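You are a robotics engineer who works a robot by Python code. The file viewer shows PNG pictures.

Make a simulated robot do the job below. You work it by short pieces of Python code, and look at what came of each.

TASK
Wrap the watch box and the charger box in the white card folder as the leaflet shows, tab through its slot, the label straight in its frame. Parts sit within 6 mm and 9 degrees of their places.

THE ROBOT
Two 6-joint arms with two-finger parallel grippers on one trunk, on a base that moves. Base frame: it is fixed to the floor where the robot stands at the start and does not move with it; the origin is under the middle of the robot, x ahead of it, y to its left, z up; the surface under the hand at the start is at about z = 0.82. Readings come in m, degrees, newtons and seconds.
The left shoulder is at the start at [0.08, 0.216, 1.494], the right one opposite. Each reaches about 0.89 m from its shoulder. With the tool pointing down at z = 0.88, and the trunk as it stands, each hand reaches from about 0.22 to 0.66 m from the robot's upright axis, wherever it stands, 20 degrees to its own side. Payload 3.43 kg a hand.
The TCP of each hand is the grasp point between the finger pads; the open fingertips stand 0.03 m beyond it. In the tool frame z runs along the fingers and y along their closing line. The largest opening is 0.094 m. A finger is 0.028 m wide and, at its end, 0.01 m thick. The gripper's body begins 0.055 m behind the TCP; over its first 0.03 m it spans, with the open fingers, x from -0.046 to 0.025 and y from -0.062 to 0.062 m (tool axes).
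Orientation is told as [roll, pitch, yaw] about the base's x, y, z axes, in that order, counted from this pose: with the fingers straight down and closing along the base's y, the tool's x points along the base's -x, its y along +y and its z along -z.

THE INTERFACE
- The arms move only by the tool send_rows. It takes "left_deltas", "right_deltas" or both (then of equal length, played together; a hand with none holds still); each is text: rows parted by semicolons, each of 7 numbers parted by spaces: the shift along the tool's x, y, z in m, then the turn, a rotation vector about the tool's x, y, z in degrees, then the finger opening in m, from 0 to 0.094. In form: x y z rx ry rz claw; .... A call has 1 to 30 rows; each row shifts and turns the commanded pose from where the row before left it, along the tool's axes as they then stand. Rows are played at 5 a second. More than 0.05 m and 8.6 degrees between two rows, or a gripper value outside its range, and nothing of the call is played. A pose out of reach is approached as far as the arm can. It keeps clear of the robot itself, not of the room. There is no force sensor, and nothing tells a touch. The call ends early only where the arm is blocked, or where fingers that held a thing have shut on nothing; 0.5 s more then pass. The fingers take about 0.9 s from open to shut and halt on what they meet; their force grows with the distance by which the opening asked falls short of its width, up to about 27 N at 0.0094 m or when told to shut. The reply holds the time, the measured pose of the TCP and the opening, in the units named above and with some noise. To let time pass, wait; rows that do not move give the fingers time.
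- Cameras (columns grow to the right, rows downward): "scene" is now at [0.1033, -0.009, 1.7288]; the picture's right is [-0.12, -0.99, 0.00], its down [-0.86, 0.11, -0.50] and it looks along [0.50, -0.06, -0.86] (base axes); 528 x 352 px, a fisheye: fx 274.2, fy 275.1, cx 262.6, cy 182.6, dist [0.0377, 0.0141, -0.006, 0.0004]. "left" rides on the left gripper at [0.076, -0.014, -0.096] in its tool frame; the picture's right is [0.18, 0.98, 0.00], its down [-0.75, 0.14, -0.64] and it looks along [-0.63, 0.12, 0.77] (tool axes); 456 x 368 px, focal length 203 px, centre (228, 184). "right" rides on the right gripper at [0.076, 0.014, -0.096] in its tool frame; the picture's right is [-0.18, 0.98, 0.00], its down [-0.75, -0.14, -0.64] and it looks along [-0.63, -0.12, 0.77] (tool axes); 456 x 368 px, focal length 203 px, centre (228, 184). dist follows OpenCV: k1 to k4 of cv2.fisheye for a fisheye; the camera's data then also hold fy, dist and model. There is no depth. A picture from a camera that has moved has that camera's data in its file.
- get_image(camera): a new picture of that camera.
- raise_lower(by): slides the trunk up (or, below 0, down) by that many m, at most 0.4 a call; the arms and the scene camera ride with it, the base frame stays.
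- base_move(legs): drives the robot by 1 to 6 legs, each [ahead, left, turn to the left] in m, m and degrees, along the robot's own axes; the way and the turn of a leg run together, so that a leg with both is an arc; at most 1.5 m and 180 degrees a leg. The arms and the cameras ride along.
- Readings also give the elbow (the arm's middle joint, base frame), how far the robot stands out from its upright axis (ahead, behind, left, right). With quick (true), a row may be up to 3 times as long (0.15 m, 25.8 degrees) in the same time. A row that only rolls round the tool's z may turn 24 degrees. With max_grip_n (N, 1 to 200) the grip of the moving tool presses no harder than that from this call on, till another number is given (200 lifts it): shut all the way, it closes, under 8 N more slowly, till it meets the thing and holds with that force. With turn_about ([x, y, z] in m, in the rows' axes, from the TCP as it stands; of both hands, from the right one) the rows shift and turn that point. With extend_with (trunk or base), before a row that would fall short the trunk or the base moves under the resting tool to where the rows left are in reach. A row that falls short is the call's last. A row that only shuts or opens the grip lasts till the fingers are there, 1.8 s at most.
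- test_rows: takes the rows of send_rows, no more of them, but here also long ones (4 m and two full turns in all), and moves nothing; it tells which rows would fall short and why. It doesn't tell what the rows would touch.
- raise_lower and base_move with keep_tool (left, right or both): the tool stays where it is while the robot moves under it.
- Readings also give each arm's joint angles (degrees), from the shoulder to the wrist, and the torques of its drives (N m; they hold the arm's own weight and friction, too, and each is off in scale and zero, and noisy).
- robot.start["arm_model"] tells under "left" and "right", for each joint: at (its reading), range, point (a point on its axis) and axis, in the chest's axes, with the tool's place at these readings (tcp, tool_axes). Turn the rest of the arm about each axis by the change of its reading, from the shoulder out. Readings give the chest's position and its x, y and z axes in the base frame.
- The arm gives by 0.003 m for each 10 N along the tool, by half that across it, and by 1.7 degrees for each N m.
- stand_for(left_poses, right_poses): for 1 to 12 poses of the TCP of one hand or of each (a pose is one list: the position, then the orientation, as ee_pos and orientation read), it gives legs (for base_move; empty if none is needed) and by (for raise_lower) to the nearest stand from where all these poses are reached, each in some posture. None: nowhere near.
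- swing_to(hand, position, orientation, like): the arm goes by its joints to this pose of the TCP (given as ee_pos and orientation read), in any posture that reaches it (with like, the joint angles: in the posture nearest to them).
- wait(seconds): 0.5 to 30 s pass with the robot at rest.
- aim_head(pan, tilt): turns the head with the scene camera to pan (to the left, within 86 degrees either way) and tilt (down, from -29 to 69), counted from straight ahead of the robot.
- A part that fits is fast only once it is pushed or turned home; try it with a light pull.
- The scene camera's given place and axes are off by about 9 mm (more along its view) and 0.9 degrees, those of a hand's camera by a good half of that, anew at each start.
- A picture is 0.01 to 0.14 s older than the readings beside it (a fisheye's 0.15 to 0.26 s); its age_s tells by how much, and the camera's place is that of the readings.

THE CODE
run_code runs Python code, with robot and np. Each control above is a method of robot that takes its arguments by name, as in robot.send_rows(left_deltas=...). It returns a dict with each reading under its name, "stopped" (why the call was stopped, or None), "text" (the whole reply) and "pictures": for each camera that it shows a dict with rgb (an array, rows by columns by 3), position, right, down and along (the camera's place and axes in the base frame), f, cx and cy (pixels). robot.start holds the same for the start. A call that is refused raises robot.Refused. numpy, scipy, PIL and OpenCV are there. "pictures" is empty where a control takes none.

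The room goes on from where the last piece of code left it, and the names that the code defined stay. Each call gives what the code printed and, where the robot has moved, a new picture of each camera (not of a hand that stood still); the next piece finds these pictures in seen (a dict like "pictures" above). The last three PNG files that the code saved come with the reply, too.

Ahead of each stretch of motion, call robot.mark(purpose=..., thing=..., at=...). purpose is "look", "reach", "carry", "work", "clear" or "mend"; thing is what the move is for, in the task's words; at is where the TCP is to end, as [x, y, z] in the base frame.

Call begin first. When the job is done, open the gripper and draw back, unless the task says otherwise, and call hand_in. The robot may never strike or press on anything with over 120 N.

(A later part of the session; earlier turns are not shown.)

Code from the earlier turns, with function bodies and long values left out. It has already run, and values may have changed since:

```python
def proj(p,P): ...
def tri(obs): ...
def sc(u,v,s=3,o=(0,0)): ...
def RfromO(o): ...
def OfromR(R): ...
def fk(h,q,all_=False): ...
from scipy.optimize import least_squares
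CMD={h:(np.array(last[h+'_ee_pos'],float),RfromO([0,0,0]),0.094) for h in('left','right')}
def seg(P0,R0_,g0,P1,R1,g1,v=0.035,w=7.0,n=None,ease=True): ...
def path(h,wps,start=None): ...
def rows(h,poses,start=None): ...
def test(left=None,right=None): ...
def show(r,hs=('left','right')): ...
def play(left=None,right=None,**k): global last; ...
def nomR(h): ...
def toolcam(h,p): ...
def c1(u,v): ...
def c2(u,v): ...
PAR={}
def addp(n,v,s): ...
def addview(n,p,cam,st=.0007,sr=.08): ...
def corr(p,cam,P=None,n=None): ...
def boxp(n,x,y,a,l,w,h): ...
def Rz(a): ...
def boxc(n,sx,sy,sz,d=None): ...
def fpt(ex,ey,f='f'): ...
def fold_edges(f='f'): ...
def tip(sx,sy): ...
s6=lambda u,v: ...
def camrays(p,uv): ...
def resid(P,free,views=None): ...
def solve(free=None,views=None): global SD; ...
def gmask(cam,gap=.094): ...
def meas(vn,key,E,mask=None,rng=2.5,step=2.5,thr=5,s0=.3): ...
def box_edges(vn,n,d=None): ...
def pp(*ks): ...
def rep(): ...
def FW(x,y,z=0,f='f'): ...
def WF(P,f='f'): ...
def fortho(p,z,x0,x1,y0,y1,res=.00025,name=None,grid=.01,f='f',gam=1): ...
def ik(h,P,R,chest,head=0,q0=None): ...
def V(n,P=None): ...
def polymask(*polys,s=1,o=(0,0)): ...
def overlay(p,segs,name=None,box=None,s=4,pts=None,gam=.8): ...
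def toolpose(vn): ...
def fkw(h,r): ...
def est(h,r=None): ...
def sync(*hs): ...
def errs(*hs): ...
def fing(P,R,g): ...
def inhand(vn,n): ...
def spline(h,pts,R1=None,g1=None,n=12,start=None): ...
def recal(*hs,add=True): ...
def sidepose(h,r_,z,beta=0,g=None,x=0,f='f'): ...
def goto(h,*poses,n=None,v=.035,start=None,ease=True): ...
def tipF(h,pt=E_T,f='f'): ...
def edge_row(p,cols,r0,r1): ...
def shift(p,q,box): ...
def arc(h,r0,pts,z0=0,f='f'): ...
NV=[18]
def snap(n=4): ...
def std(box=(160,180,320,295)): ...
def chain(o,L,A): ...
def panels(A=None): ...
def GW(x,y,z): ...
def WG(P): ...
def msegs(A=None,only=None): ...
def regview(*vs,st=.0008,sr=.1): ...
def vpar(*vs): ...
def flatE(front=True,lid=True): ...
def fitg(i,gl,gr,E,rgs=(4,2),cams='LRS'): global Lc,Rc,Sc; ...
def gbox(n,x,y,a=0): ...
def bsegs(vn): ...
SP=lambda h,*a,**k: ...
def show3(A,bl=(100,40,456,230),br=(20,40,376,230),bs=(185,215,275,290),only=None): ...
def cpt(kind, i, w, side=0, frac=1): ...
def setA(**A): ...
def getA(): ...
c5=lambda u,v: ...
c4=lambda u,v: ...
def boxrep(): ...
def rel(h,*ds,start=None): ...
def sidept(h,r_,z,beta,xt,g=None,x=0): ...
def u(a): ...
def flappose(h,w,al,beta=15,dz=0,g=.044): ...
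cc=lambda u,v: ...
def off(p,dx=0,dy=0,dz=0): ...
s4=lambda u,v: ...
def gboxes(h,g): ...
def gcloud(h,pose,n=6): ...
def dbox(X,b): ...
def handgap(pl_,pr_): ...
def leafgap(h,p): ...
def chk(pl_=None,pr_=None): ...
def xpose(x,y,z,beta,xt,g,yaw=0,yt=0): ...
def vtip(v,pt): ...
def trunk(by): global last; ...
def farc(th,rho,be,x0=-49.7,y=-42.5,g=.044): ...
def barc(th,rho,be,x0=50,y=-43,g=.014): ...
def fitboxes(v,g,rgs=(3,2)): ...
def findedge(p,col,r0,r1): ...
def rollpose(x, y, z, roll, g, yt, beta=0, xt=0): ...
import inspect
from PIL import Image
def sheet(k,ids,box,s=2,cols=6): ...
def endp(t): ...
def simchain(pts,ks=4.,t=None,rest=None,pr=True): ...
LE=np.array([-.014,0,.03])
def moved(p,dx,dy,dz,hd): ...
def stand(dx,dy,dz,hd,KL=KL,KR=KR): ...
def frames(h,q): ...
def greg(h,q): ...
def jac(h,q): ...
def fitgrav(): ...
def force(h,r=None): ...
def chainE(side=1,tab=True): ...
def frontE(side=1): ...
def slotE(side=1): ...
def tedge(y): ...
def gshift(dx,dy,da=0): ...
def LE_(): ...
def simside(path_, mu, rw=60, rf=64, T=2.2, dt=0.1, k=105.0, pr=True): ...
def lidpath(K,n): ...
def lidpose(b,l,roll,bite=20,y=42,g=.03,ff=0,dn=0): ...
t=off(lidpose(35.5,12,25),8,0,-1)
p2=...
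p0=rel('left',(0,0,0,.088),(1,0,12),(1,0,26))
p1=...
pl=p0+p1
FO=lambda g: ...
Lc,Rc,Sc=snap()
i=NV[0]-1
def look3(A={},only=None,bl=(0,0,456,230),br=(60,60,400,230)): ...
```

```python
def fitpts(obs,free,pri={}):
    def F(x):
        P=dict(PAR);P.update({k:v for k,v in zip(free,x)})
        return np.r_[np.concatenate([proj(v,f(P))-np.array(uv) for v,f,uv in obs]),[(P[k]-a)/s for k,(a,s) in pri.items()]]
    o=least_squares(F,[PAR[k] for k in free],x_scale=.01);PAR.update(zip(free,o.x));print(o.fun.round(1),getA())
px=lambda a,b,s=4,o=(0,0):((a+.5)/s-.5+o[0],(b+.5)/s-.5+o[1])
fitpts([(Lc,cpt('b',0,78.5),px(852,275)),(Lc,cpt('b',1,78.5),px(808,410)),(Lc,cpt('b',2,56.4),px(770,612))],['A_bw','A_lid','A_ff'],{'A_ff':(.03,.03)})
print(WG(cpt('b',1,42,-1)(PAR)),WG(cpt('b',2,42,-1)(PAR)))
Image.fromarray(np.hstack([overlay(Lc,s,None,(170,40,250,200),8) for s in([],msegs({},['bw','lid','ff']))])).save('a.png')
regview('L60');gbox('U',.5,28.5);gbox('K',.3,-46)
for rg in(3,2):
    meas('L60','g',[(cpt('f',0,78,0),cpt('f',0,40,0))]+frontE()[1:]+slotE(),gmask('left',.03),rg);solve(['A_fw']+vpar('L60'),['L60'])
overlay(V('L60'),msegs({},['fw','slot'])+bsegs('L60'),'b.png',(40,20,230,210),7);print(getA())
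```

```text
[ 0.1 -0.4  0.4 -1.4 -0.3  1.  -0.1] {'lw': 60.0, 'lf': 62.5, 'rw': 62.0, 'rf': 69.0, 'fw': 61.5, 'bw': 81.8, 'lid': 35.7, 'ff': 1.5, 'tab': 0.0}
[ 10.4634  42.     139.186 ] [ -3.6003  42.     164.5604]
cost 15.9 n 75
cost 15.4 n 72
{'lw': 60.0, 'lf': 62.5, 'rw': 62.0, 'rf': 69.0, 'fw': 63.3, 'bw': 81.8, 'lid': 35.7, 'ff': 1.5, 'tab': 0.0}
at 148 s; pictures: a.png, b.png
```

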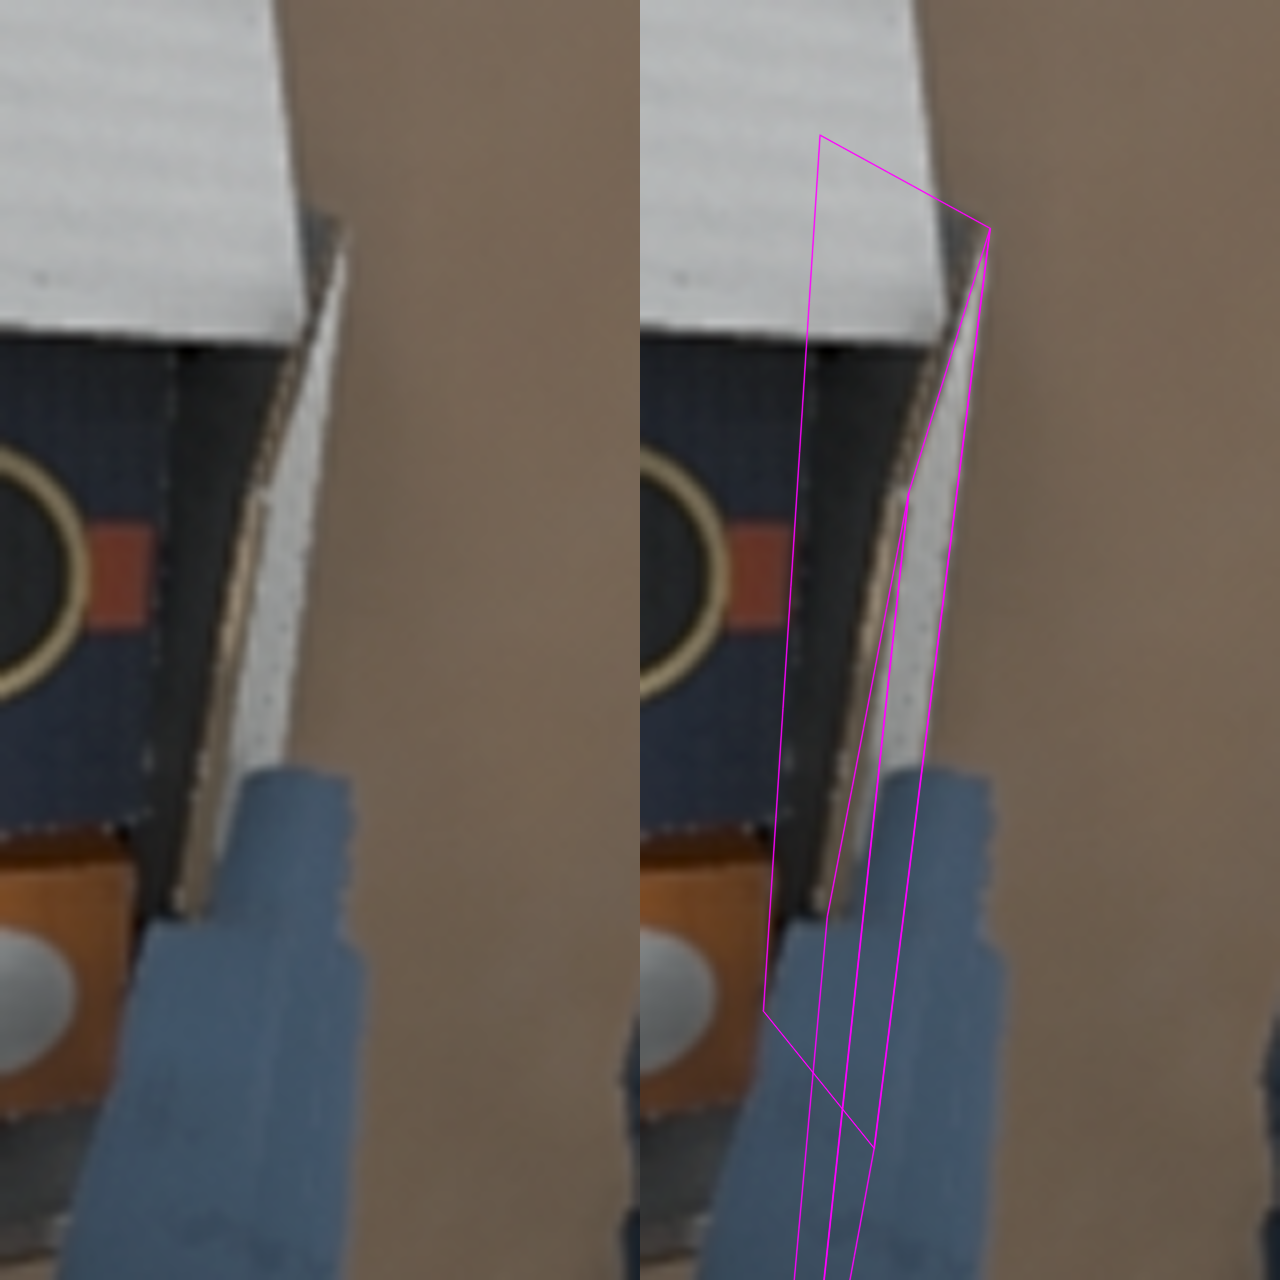

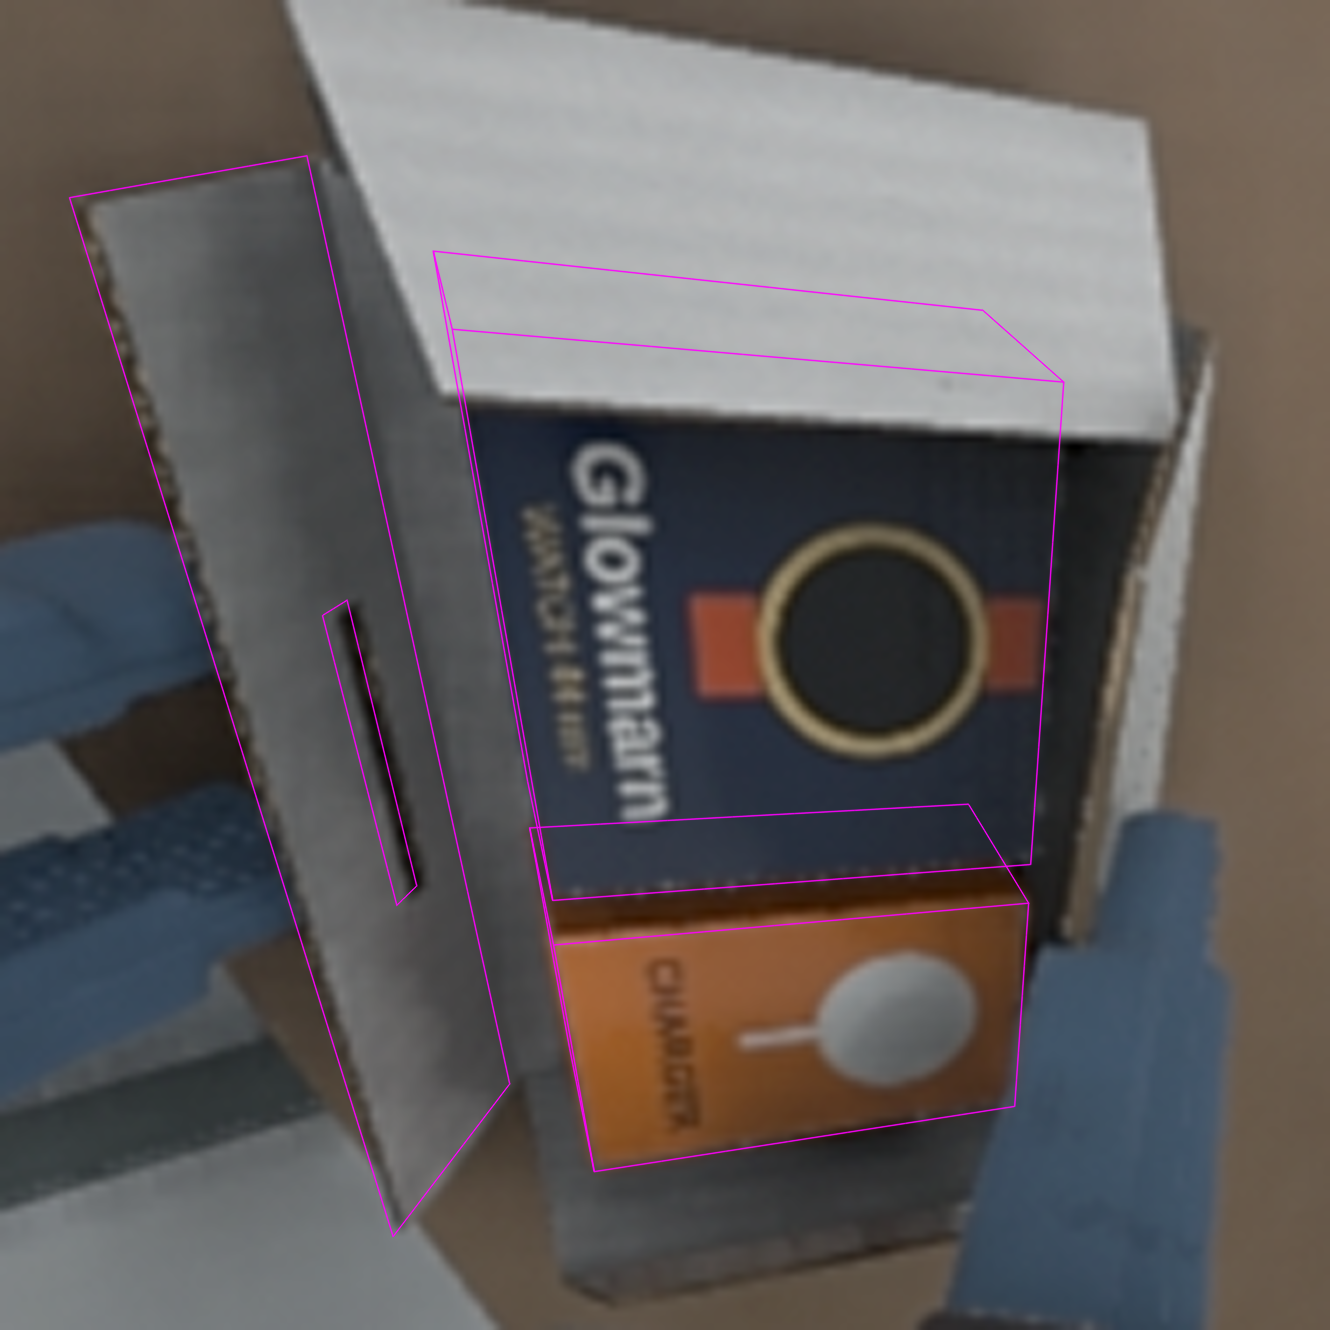

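```python
pl=[lidpose(b,l,r,27.5) for b,l,r in((76,46,30),(68,58,34),(62,67,36),(60,75,32),(60,83,25),(61,90,18),(61,90,18))]
print([WG(p[0]+p[1]@FO(.03)).round().tolist() for p in pl]);chk(pl);test(pl)
assert min(handgap(p,CMD['right']) for p in pl)>15
play(pl);print(force('left'),force('right'));Lc,Rc,Sc=snap();i=NV[0]-1
print(vtip(f'L{i}',FO(.03)),tipF('left',FO(.03),'g'),vtip(f'R{i}',LE))
setA(bw=61,lid=90,ff=0,lw=50,lf=100,rw=55,rf=100)
look3(only=['bw','lid','ff','tab','fw'])
```

```text
[[8.0, 42.0, 136.0], [8.0, 42.0, 130.0], [8.0, 42.0, 125.0], [1.0, 42.0, 116.0], [-9.0, 42.0, 105.0], [-18.0, 42.0, 94.0], [-18.0, 42.0, 94.0]]
hand gap [98, 88, 80, 76, 72, 69, 69]
leaflet [271, 271, 269, 268, 266, 264, 264]
lowest [[136, 130, 125, 116, 105, 94, 94], [3, 3, 3, 3, 3, 3, 3]]
every row is in reach
left [0.4545 0.137  0.9501] [ 18.1   0.1 -85.2] gap 0.0303 | err mm [ 1.2 -1.9 -0.2] deg [ 0.11 -0.09  0.04]
   q [-26.    7.2   0.  101.3  -9.4 -92.8 -60.8] tq [-0.68 10.79  0.2   7.19  0.18  0.23 -0.05]
t 149.2 stopped None chest [-0.0434  0.0903  1.435 ]
[-2.  -1.4 -0.1] [-4.   2.7  1.9]
views 61
[-14.7  40.2  94.4] (array([-15.8,  40. ,  94. ]), array([-17.7,  42. ,  93.6])) [-66.1   7.3  23.1]
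at 149 s; pictures: scene, left, a.png, b.png
```

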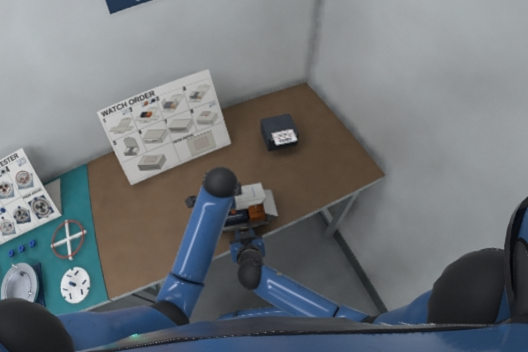

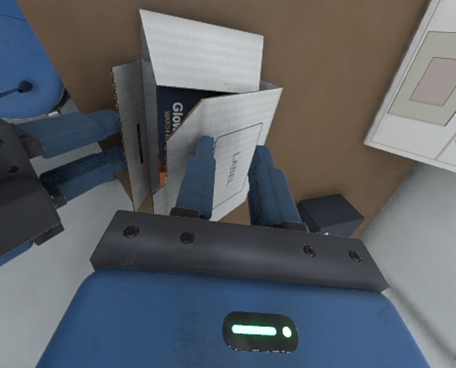

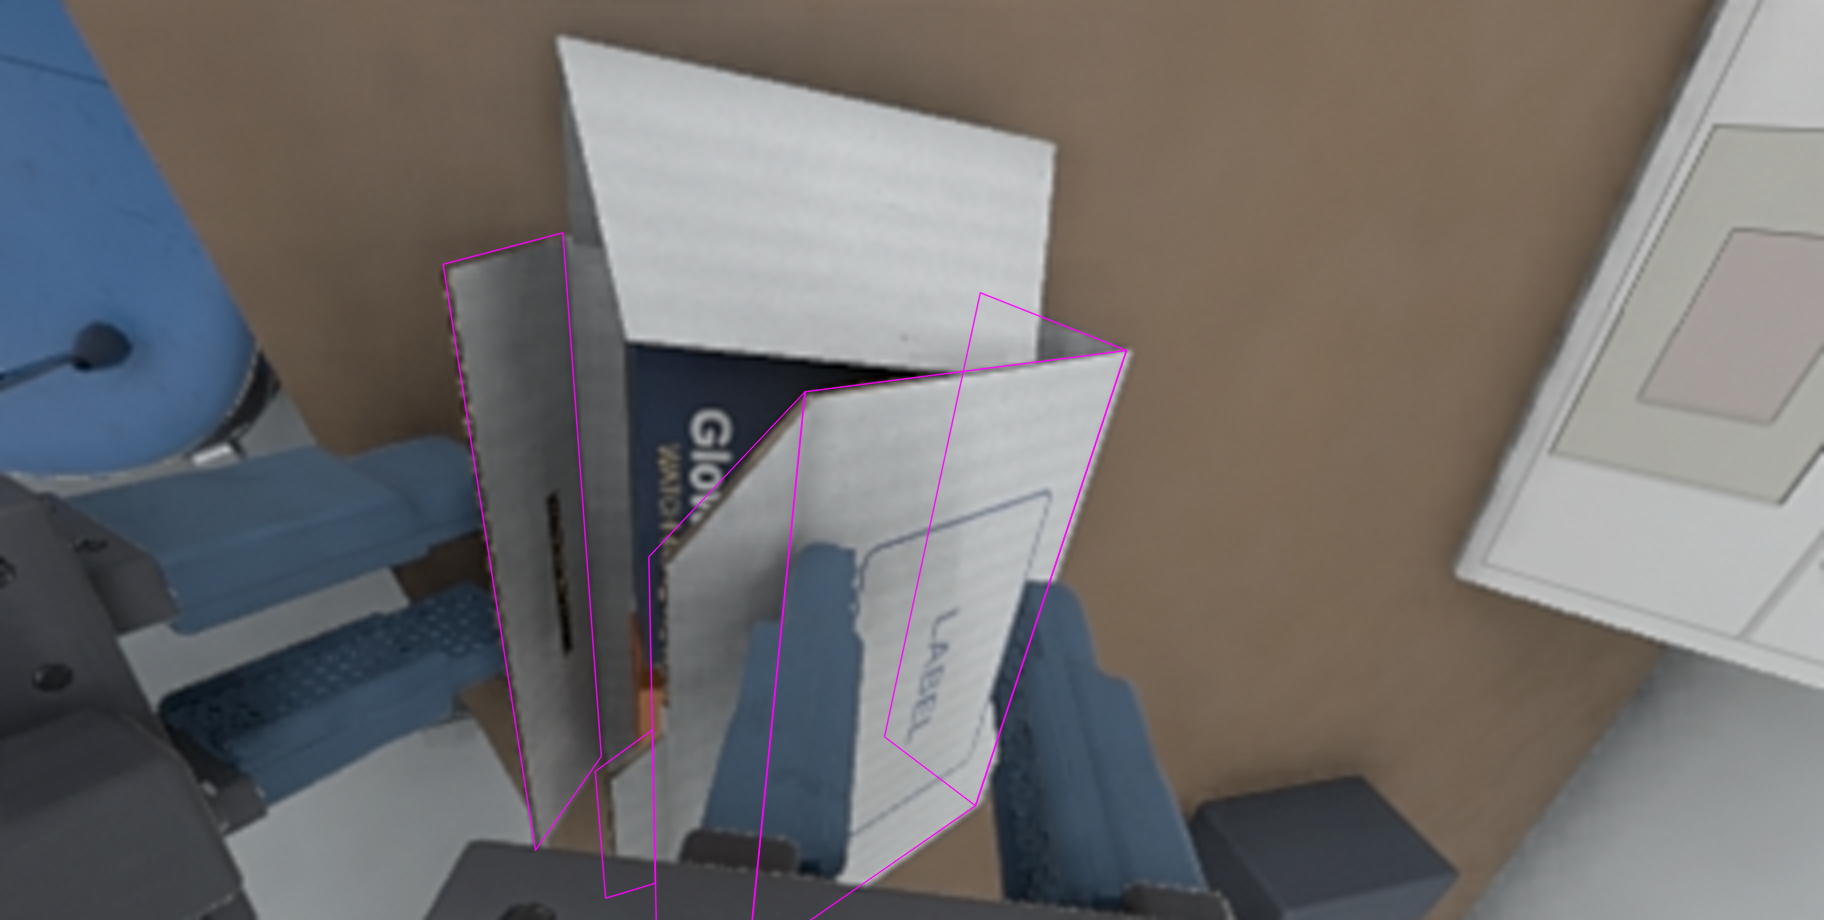

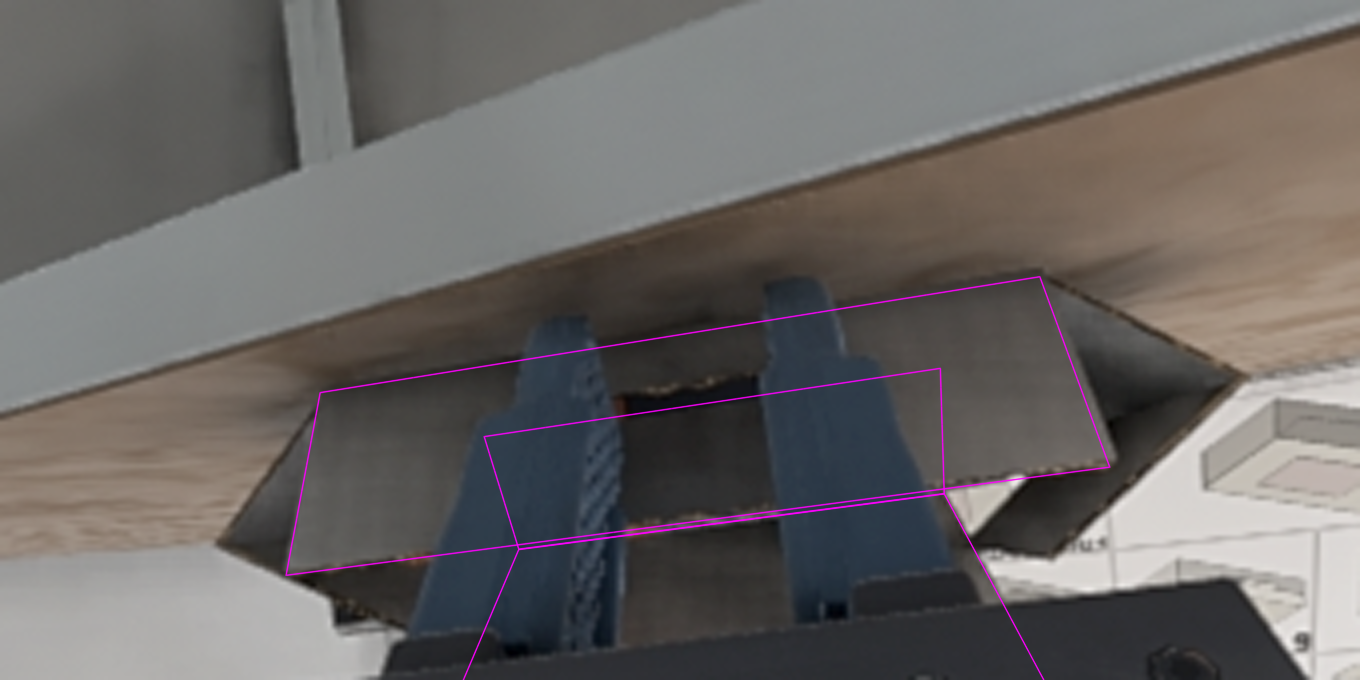

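```python
setA(lw=42,lf=105,rw=45,rf=105)
ob=lambda a,b:px(a,b,4,(60,60))
fitpts([(Lc,cpt('l',0,-49.7),px(559,37)),(Lc,cpt('l',0,49.7),px(1054,145)),(Lc,cpt('l',1,-41.7,-1),px(626,340)),(Rc,cpt('l',0,-49.7),ob(1238,379)),(Rc,cpt('l',1,-41.7),ob(1053,558)),(Rc,cpt('r',0,-49.7),ob(222,547))],['A_lw','A_lf','A_rw'])
print(WG(cpt('l',1,41.7)(PAR)))
look3(only=['lw','lf','rw','rf'])
np.set_printoptions(precision=1)
K=[(82,36),(76,46),(68,58),(62,67),(60,75),(60,83),(61,90),(61,90)]
for mu in(.3,.4,.5,.7,1):
    o=simside(lidpath(K,16),mu,60,62.5);print(mu,o[-1])
np.set_printoptions(precision=4)
```

```text
[-0.1  0.8 -0.5  1.1  0.2 -1.9 -0.5 -1.1 -1.7  0.3  0.2 -0.3] {'lw': 35.0, 'lf': 104.0, 'rw': 45.7, 'rf': 105.0, 'fw': 63.3, 'bw': 61.0, 'lid': 90.0, 'ff': 0.0, 'tab': 0.0}
[41.7    74.745  58.5222]
0.3 [61.  90.  69.2 92.3 60.  62.6  1.5]
0.4 [ 61.   90.   52.2 101.4  60.   63.6   2.3]
0.5 [ 61.   90.   47.2 103.2  60.   63.8   2.6]
0.7 [ 61.   90.   43.3 104.3  60.   63.9   3.1]
1 [ 61.   90.   41.  104.7  60.   64.    4.1]
at 149 s; pictures: a.png, b.png
```

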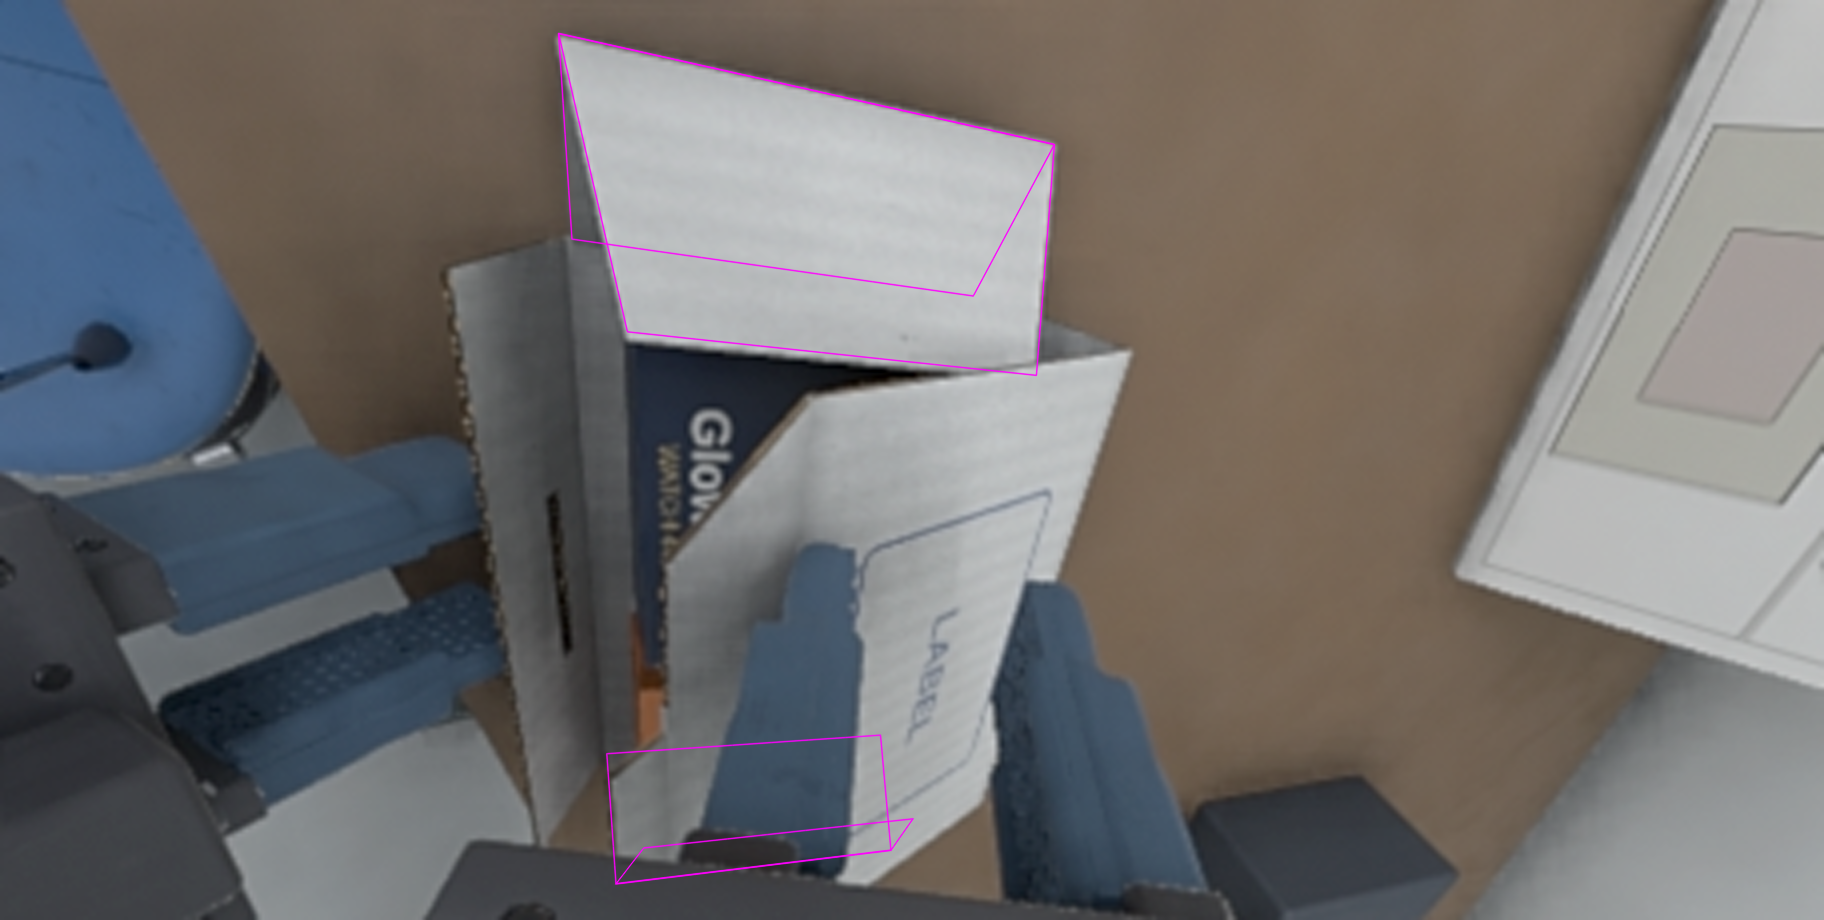

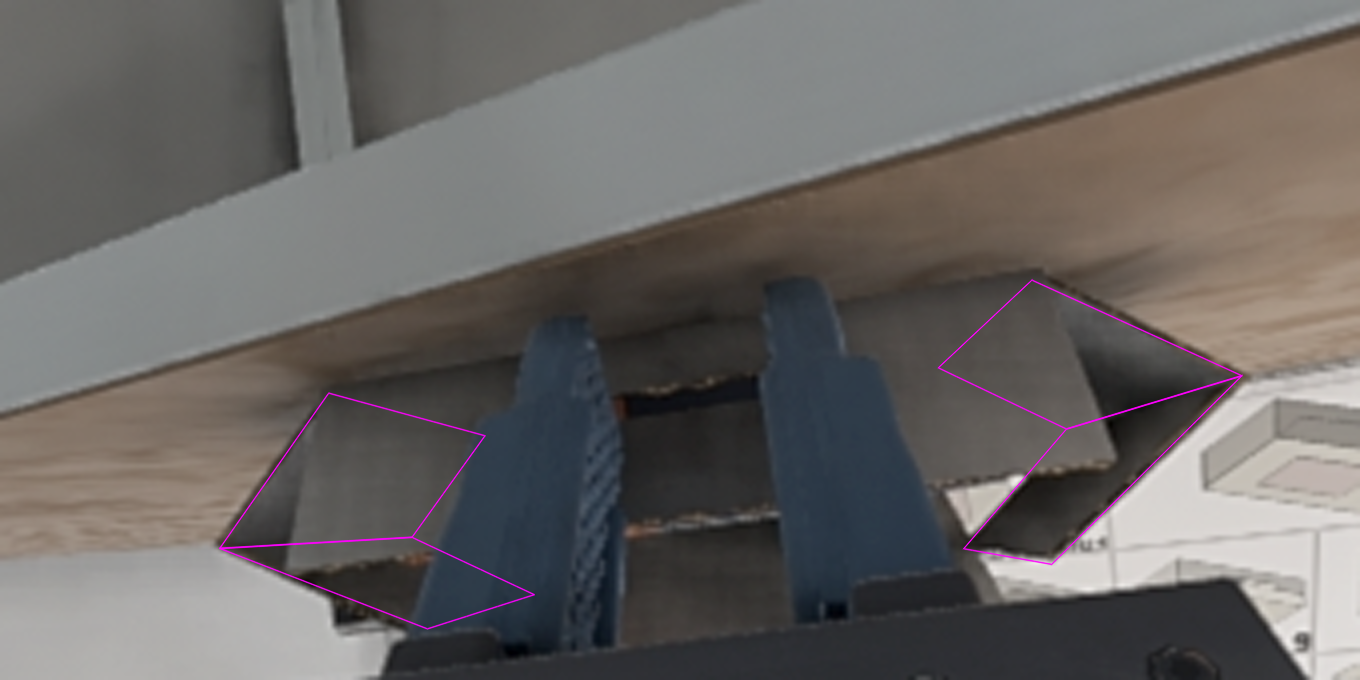

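```python
src=inspect.getsource(simside).replace("pr=True):","t0=None):").replace("r=t.copy();","r=t.copy();t=np.radians(t0);");exec(src)
np.set_printoptions(precision=1)
for K in([(61,90),(64,97),(70,100),(79,97),(90,89)],[(61,90),(59,100),(64,106),(77,99),(90,89)],[(61,90),(69,87),(77,84),(85,83),(90,89)]):
  for mu in(.6,.8,1):
    o=simside(lidpath(K,20),mu,60,64,t0=[35,104.5]);print(K[2],mu,o[[4,9,14,19]][:,2:4].ravel(),o[-1,4:])
np.set_printoptions(precision=4)
```

```text
(70, 100) 0.6 [ 32.3 113.6  37.5 118.5  69.1 105.6  77.5  99.7] [60.  70.2  1.1]
(70, 100) 0.8 [ 31.3 113.6  31.6 119.6  40.  119.7  57.3 113.1] [60.  73.2  1.7]
(70, 100) 1 [ 30.7 113.6  29.7 119.8  34.2 121.1  44.3 118.7] [60.  73.8  2.2]
(64, 106) 0.6 [ 30.7 112.9  31.8 120.8  71.6 104.1  79.   98.4] [60.  70.3  1. ]
(64, 106) 0.8 [ 30.5 112.8  28.6 121.2  41.4 119.6  61.3 110.9] [60.  73.1  1.5]
(64, 106) 1 [ 30.4 112.8  27.5 121.3  34.8 121.3  47.4 117.6] [60.  73.8  2. ]
(77, 84) 0.6 [ 35.4 109.6  40.1 112.9  55.3 111.   67.8 106.9] [60.  70.6  1.4]
(77, 84) 0.8 [ 34.  109.8  35.1 113.9  38.8 117.1  44.1 118.8] [60.  72.5  2.2]
(77, 84) 1 [ 33.3 109.7  33.  114.1  34.3 118.1  36.4 121.1] [60.  72.8  2.6]
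at 149 s; pictures: none, as the robot has not moved
```

```python
pl=[lidpose(b,l,r,28.5) for b,l,r in((62,94,14),(64,98.5,9),(68,101.5,5),(74,100.5,2),(80,97,1),(86,92.5,0),(91,88.5,0),(93,87,0),(93,87,0))]
pr=[CMD['right']]*4+[xpose(x,y,z,b,-14,.014) for x,y,z,b in((-74,6,25,46),(-94,3,31,42),(-106,1,46,38),(-106,0,58,35),(-106,0,58,35))]
print([WG(p[0]+p[1]@FO(.03)).round().tolist() for p in pl]);chk(pl,pr);test(pl,pr)
assert min(handgap(p,q) for p,q in zip(pl,pr))>15
play(pl,pr);print(force('left'),force('right'));Lc,Rc,Sc=snap();i=NV[0]-1
print(vtip(f'L{i}',FO(.03)),tipF('left',FO(.03),'g'),vtip(f'R{i}',LE),tipF('right',LE,'g'))
setA(bw=90,lid=90,ff=0)
look3(only=['bw','lid','ff','tab','fw'],br=(30,40,430,230))
```

```text
[[-22.0, 42.0, 85.0], [-27.0, 42.0, 75.0], [-34.0, 42.0, 64.0], [-40.0, 42.0, 57.0], [-45.0, 42.0, 53.0], [-50.0, 42.0, 51.0], [-54.0, 42.0, 49.0], [-55.0, 42.0, 48.0], [-55.0, 42.0, 48.0]]
hand gap [66, 62, 52, 42, 41, 49, 49, 43, 43]
leaflet [263, 262, 264, 267, 271, 272, 275, 276, 276]
lowest [[85, 75, 64, 57, 53, 51, 49, 48, 48], [3, 3, 3, 3, 5, 12, 29, 42, 42]]
every row is in reach
left [0.4262 0.1355 0.8999] [  0.   -0.1 -85.2] gap 0.0305 | err mm [ 0.1 -1.1  1.1] deg [-0.1  -0.01  0.04]
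   q [-23.2  11.2   0.   88.7   0.3 -99.9 -61.7] tq [ 0.54 11.82  0.32  7.17 -0.22  0.07 -0.06]
right [0.3271 0.0869 0.8944] [  0.1 -35.    4.9] gap 0.0137 | err mm [ 1.3  0.8 -0.6] deg [0.08 0.01 0.2 ]
   q [-49.6 -14.2   0.  108.7 -25.3 -69.9  48.1] tq [ 0.72  4.8  -0.78  7.84 -0.3   0.59 -0.09]
t 151.7 stopped None chest [-0.0445  0.0904  1.4352]
[0.2 0.6 0.1] [-0.8  2.1  1.2]
views 62
[-54.9  39.7  50. ] (array([-55.3,  40.3,  49.8]), array([-55.4,  42. ,  48.3])) [-106.5    1.7   57.7] (array([-105.9,    1. ,   57.7]), array([-106.,   -0.,   58.]))
at 152 s; pictures: scene, right, left, a.png, b.png
```

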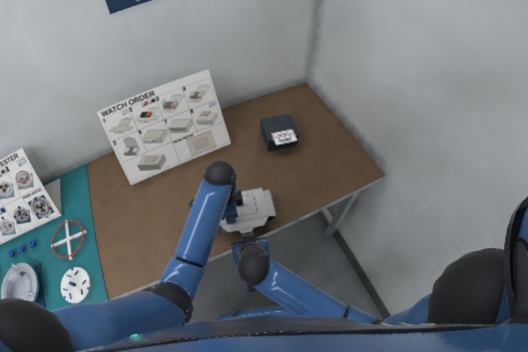

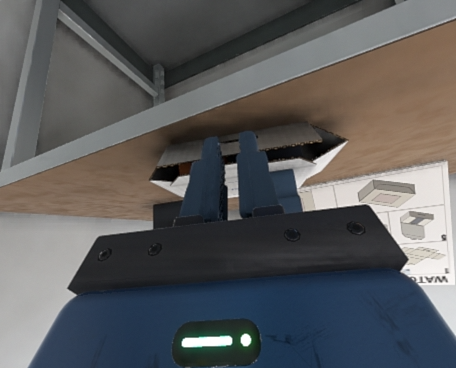

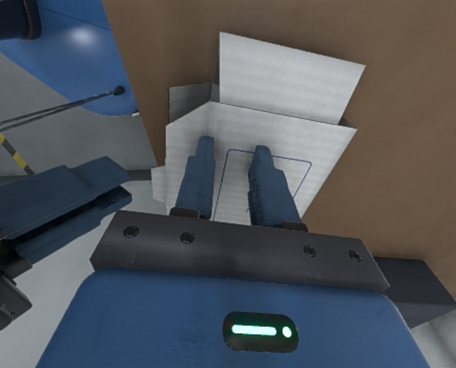

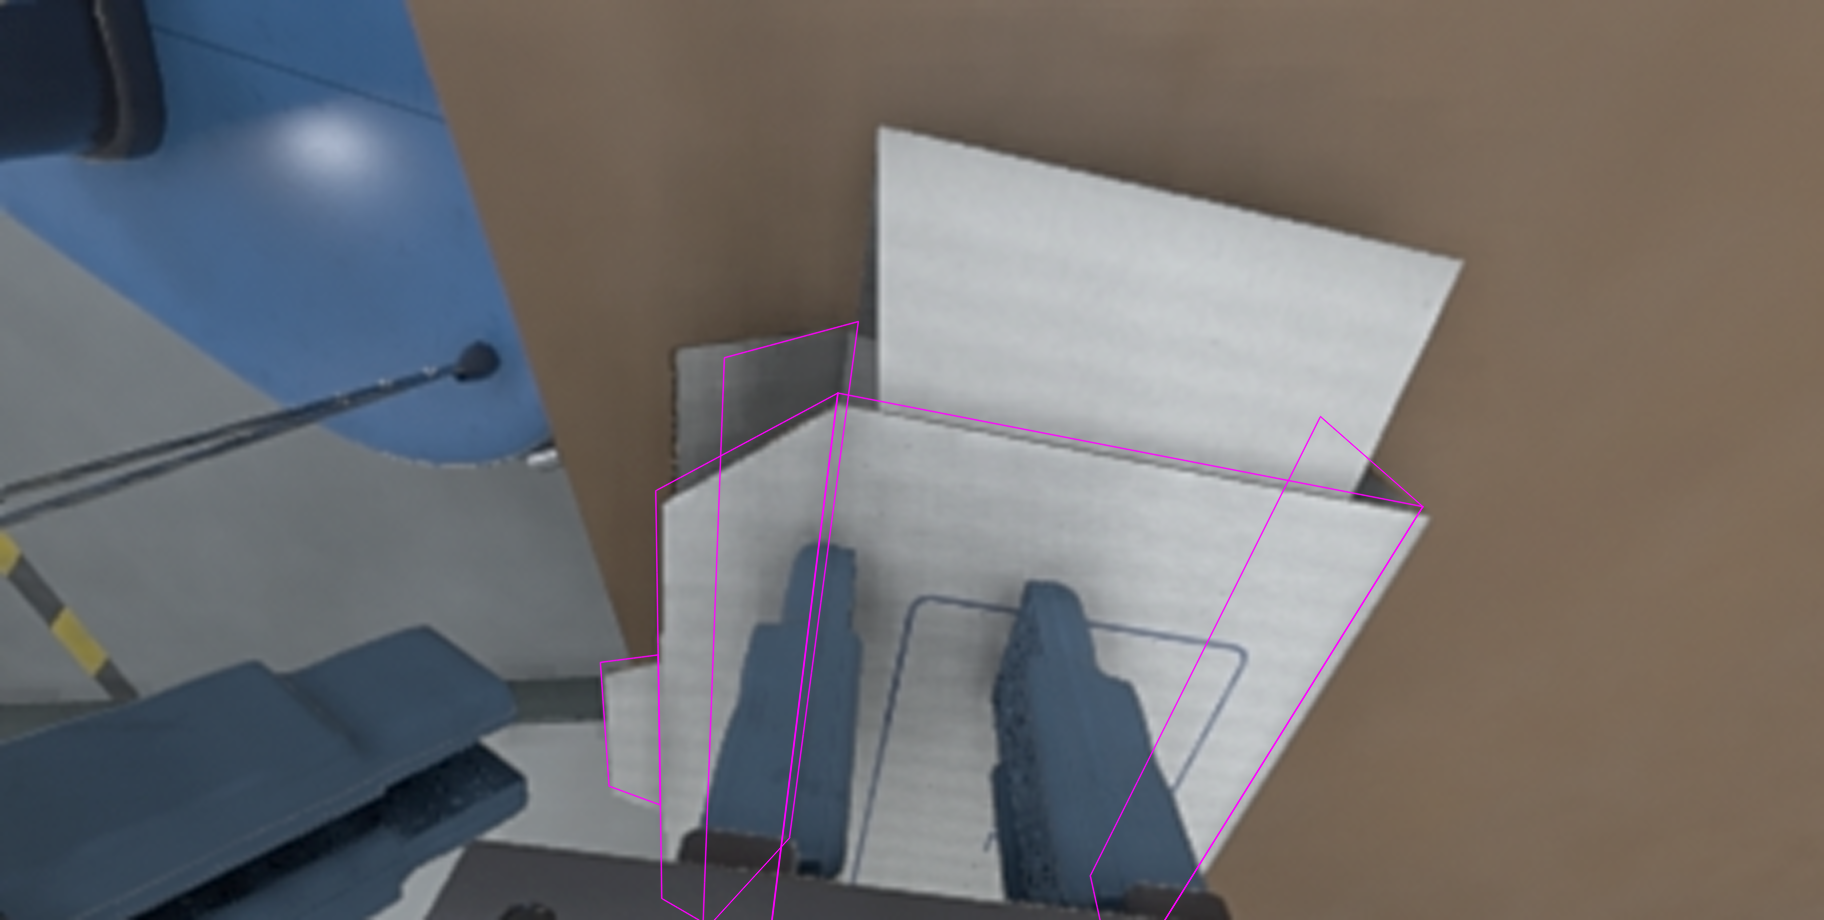

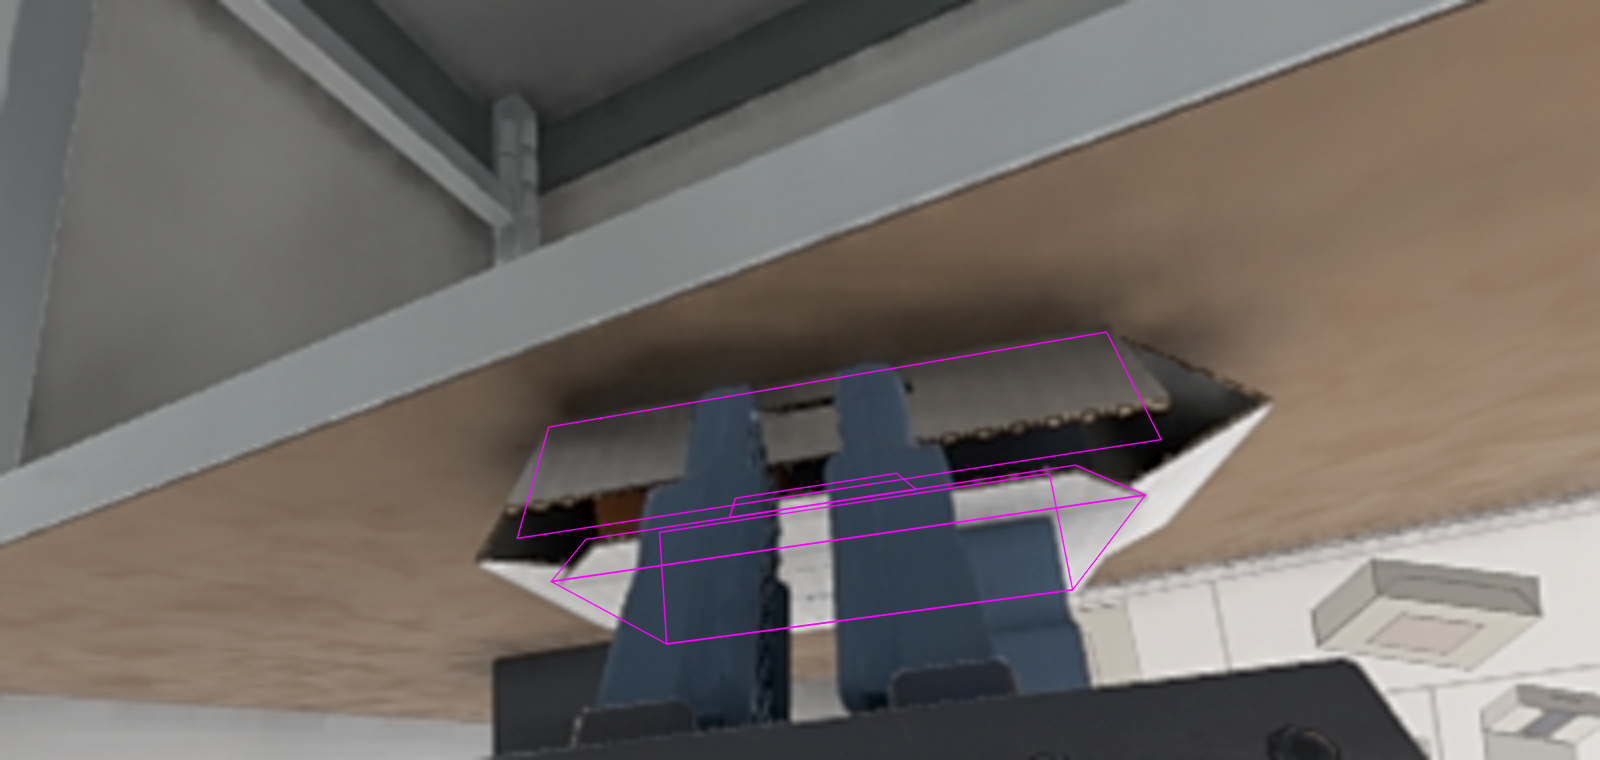

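```python
setA(lw=38,lf=118,rw=50,rf=115,fw=47)
ob=lambda a,b:px(a,b,4,(30,40))
regview('L62','R62')
def sideE(k,s=-1,side=-1,f1=.75): return [(cpt(k,0,-49.7,side),cpt(k,0,49.7,side))]+[(cpt(k,1,w*49.7,side,0),cpt(k,1,w*(49.7-8*f1),side,f1)) for w in(1,-1)]
fitpts([(Lc,cpt('l',0,-49.7),px(879,127)),(Lc,cpt('l',0,49.7),px(1463,262)),(Lc,cpt('f',0,78.5),px(675,350)),(Rc,cpt('l',0,-49.7),ob(1268,402)),(Rc,cpt('r',0,-49.7),ob(479,561)),(Rc,cpt('f',0,78.5),ob(1168,404)),(Rc,cpt('f',0,-78.5),ob(503,514)),(Rc,cpt('l',1,-41.7),ob(1135,478)),(Lc,cpt('b',0,78.5),px(1428,516)),(Lc,cpt('b',1,78.5),px(838,403)),(Lc,cpt('b',2,56.4),px(664,503))],['A_lw','A_lf','A_rw','A_fw','gx','gy','ga','A_bw','A_lid','A_ff'],{'A_ff':(0,.05)})
print(WF(GW(0,0,0))*1000,np.degrees(PAR['ga']),WG(cpt('l',1,41.7)(PAR)),WG(cpt('b',1,41.7)(PAR)),vtip('L62',FO(.03)))
look3(br=(130,100,370,210));overlay(Rc,[],'c.png',(130,100,370,210),7)
```

```text
[ 1.1 -3.4 -2.2 -1.8  0.9 -1.7  0.1 -3.8  0.  -0.1 -0.7  0.9 -1.5 -0.6 -8.9  7.7 -1.3 -0.7  2.1  0.  -1.  -0.4  0.1] {'lw': 31.3, 'lf': 120.4, 'rw': 60.2, 'rf': 115.0, 'fw': 53.5, 'bw': 85.5, 'lid': 92.6, 'ff': 0.4, 'tab': 0.0}
[-38.9501   5.3366   0.    ] 4.34978552460843 [41.7    69.9578 46.8607] [-48.8233  41.7     49.9639] [-52.7  40.2  50. ]
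at 152 s; pictures: a.png, b.png, c.png
```

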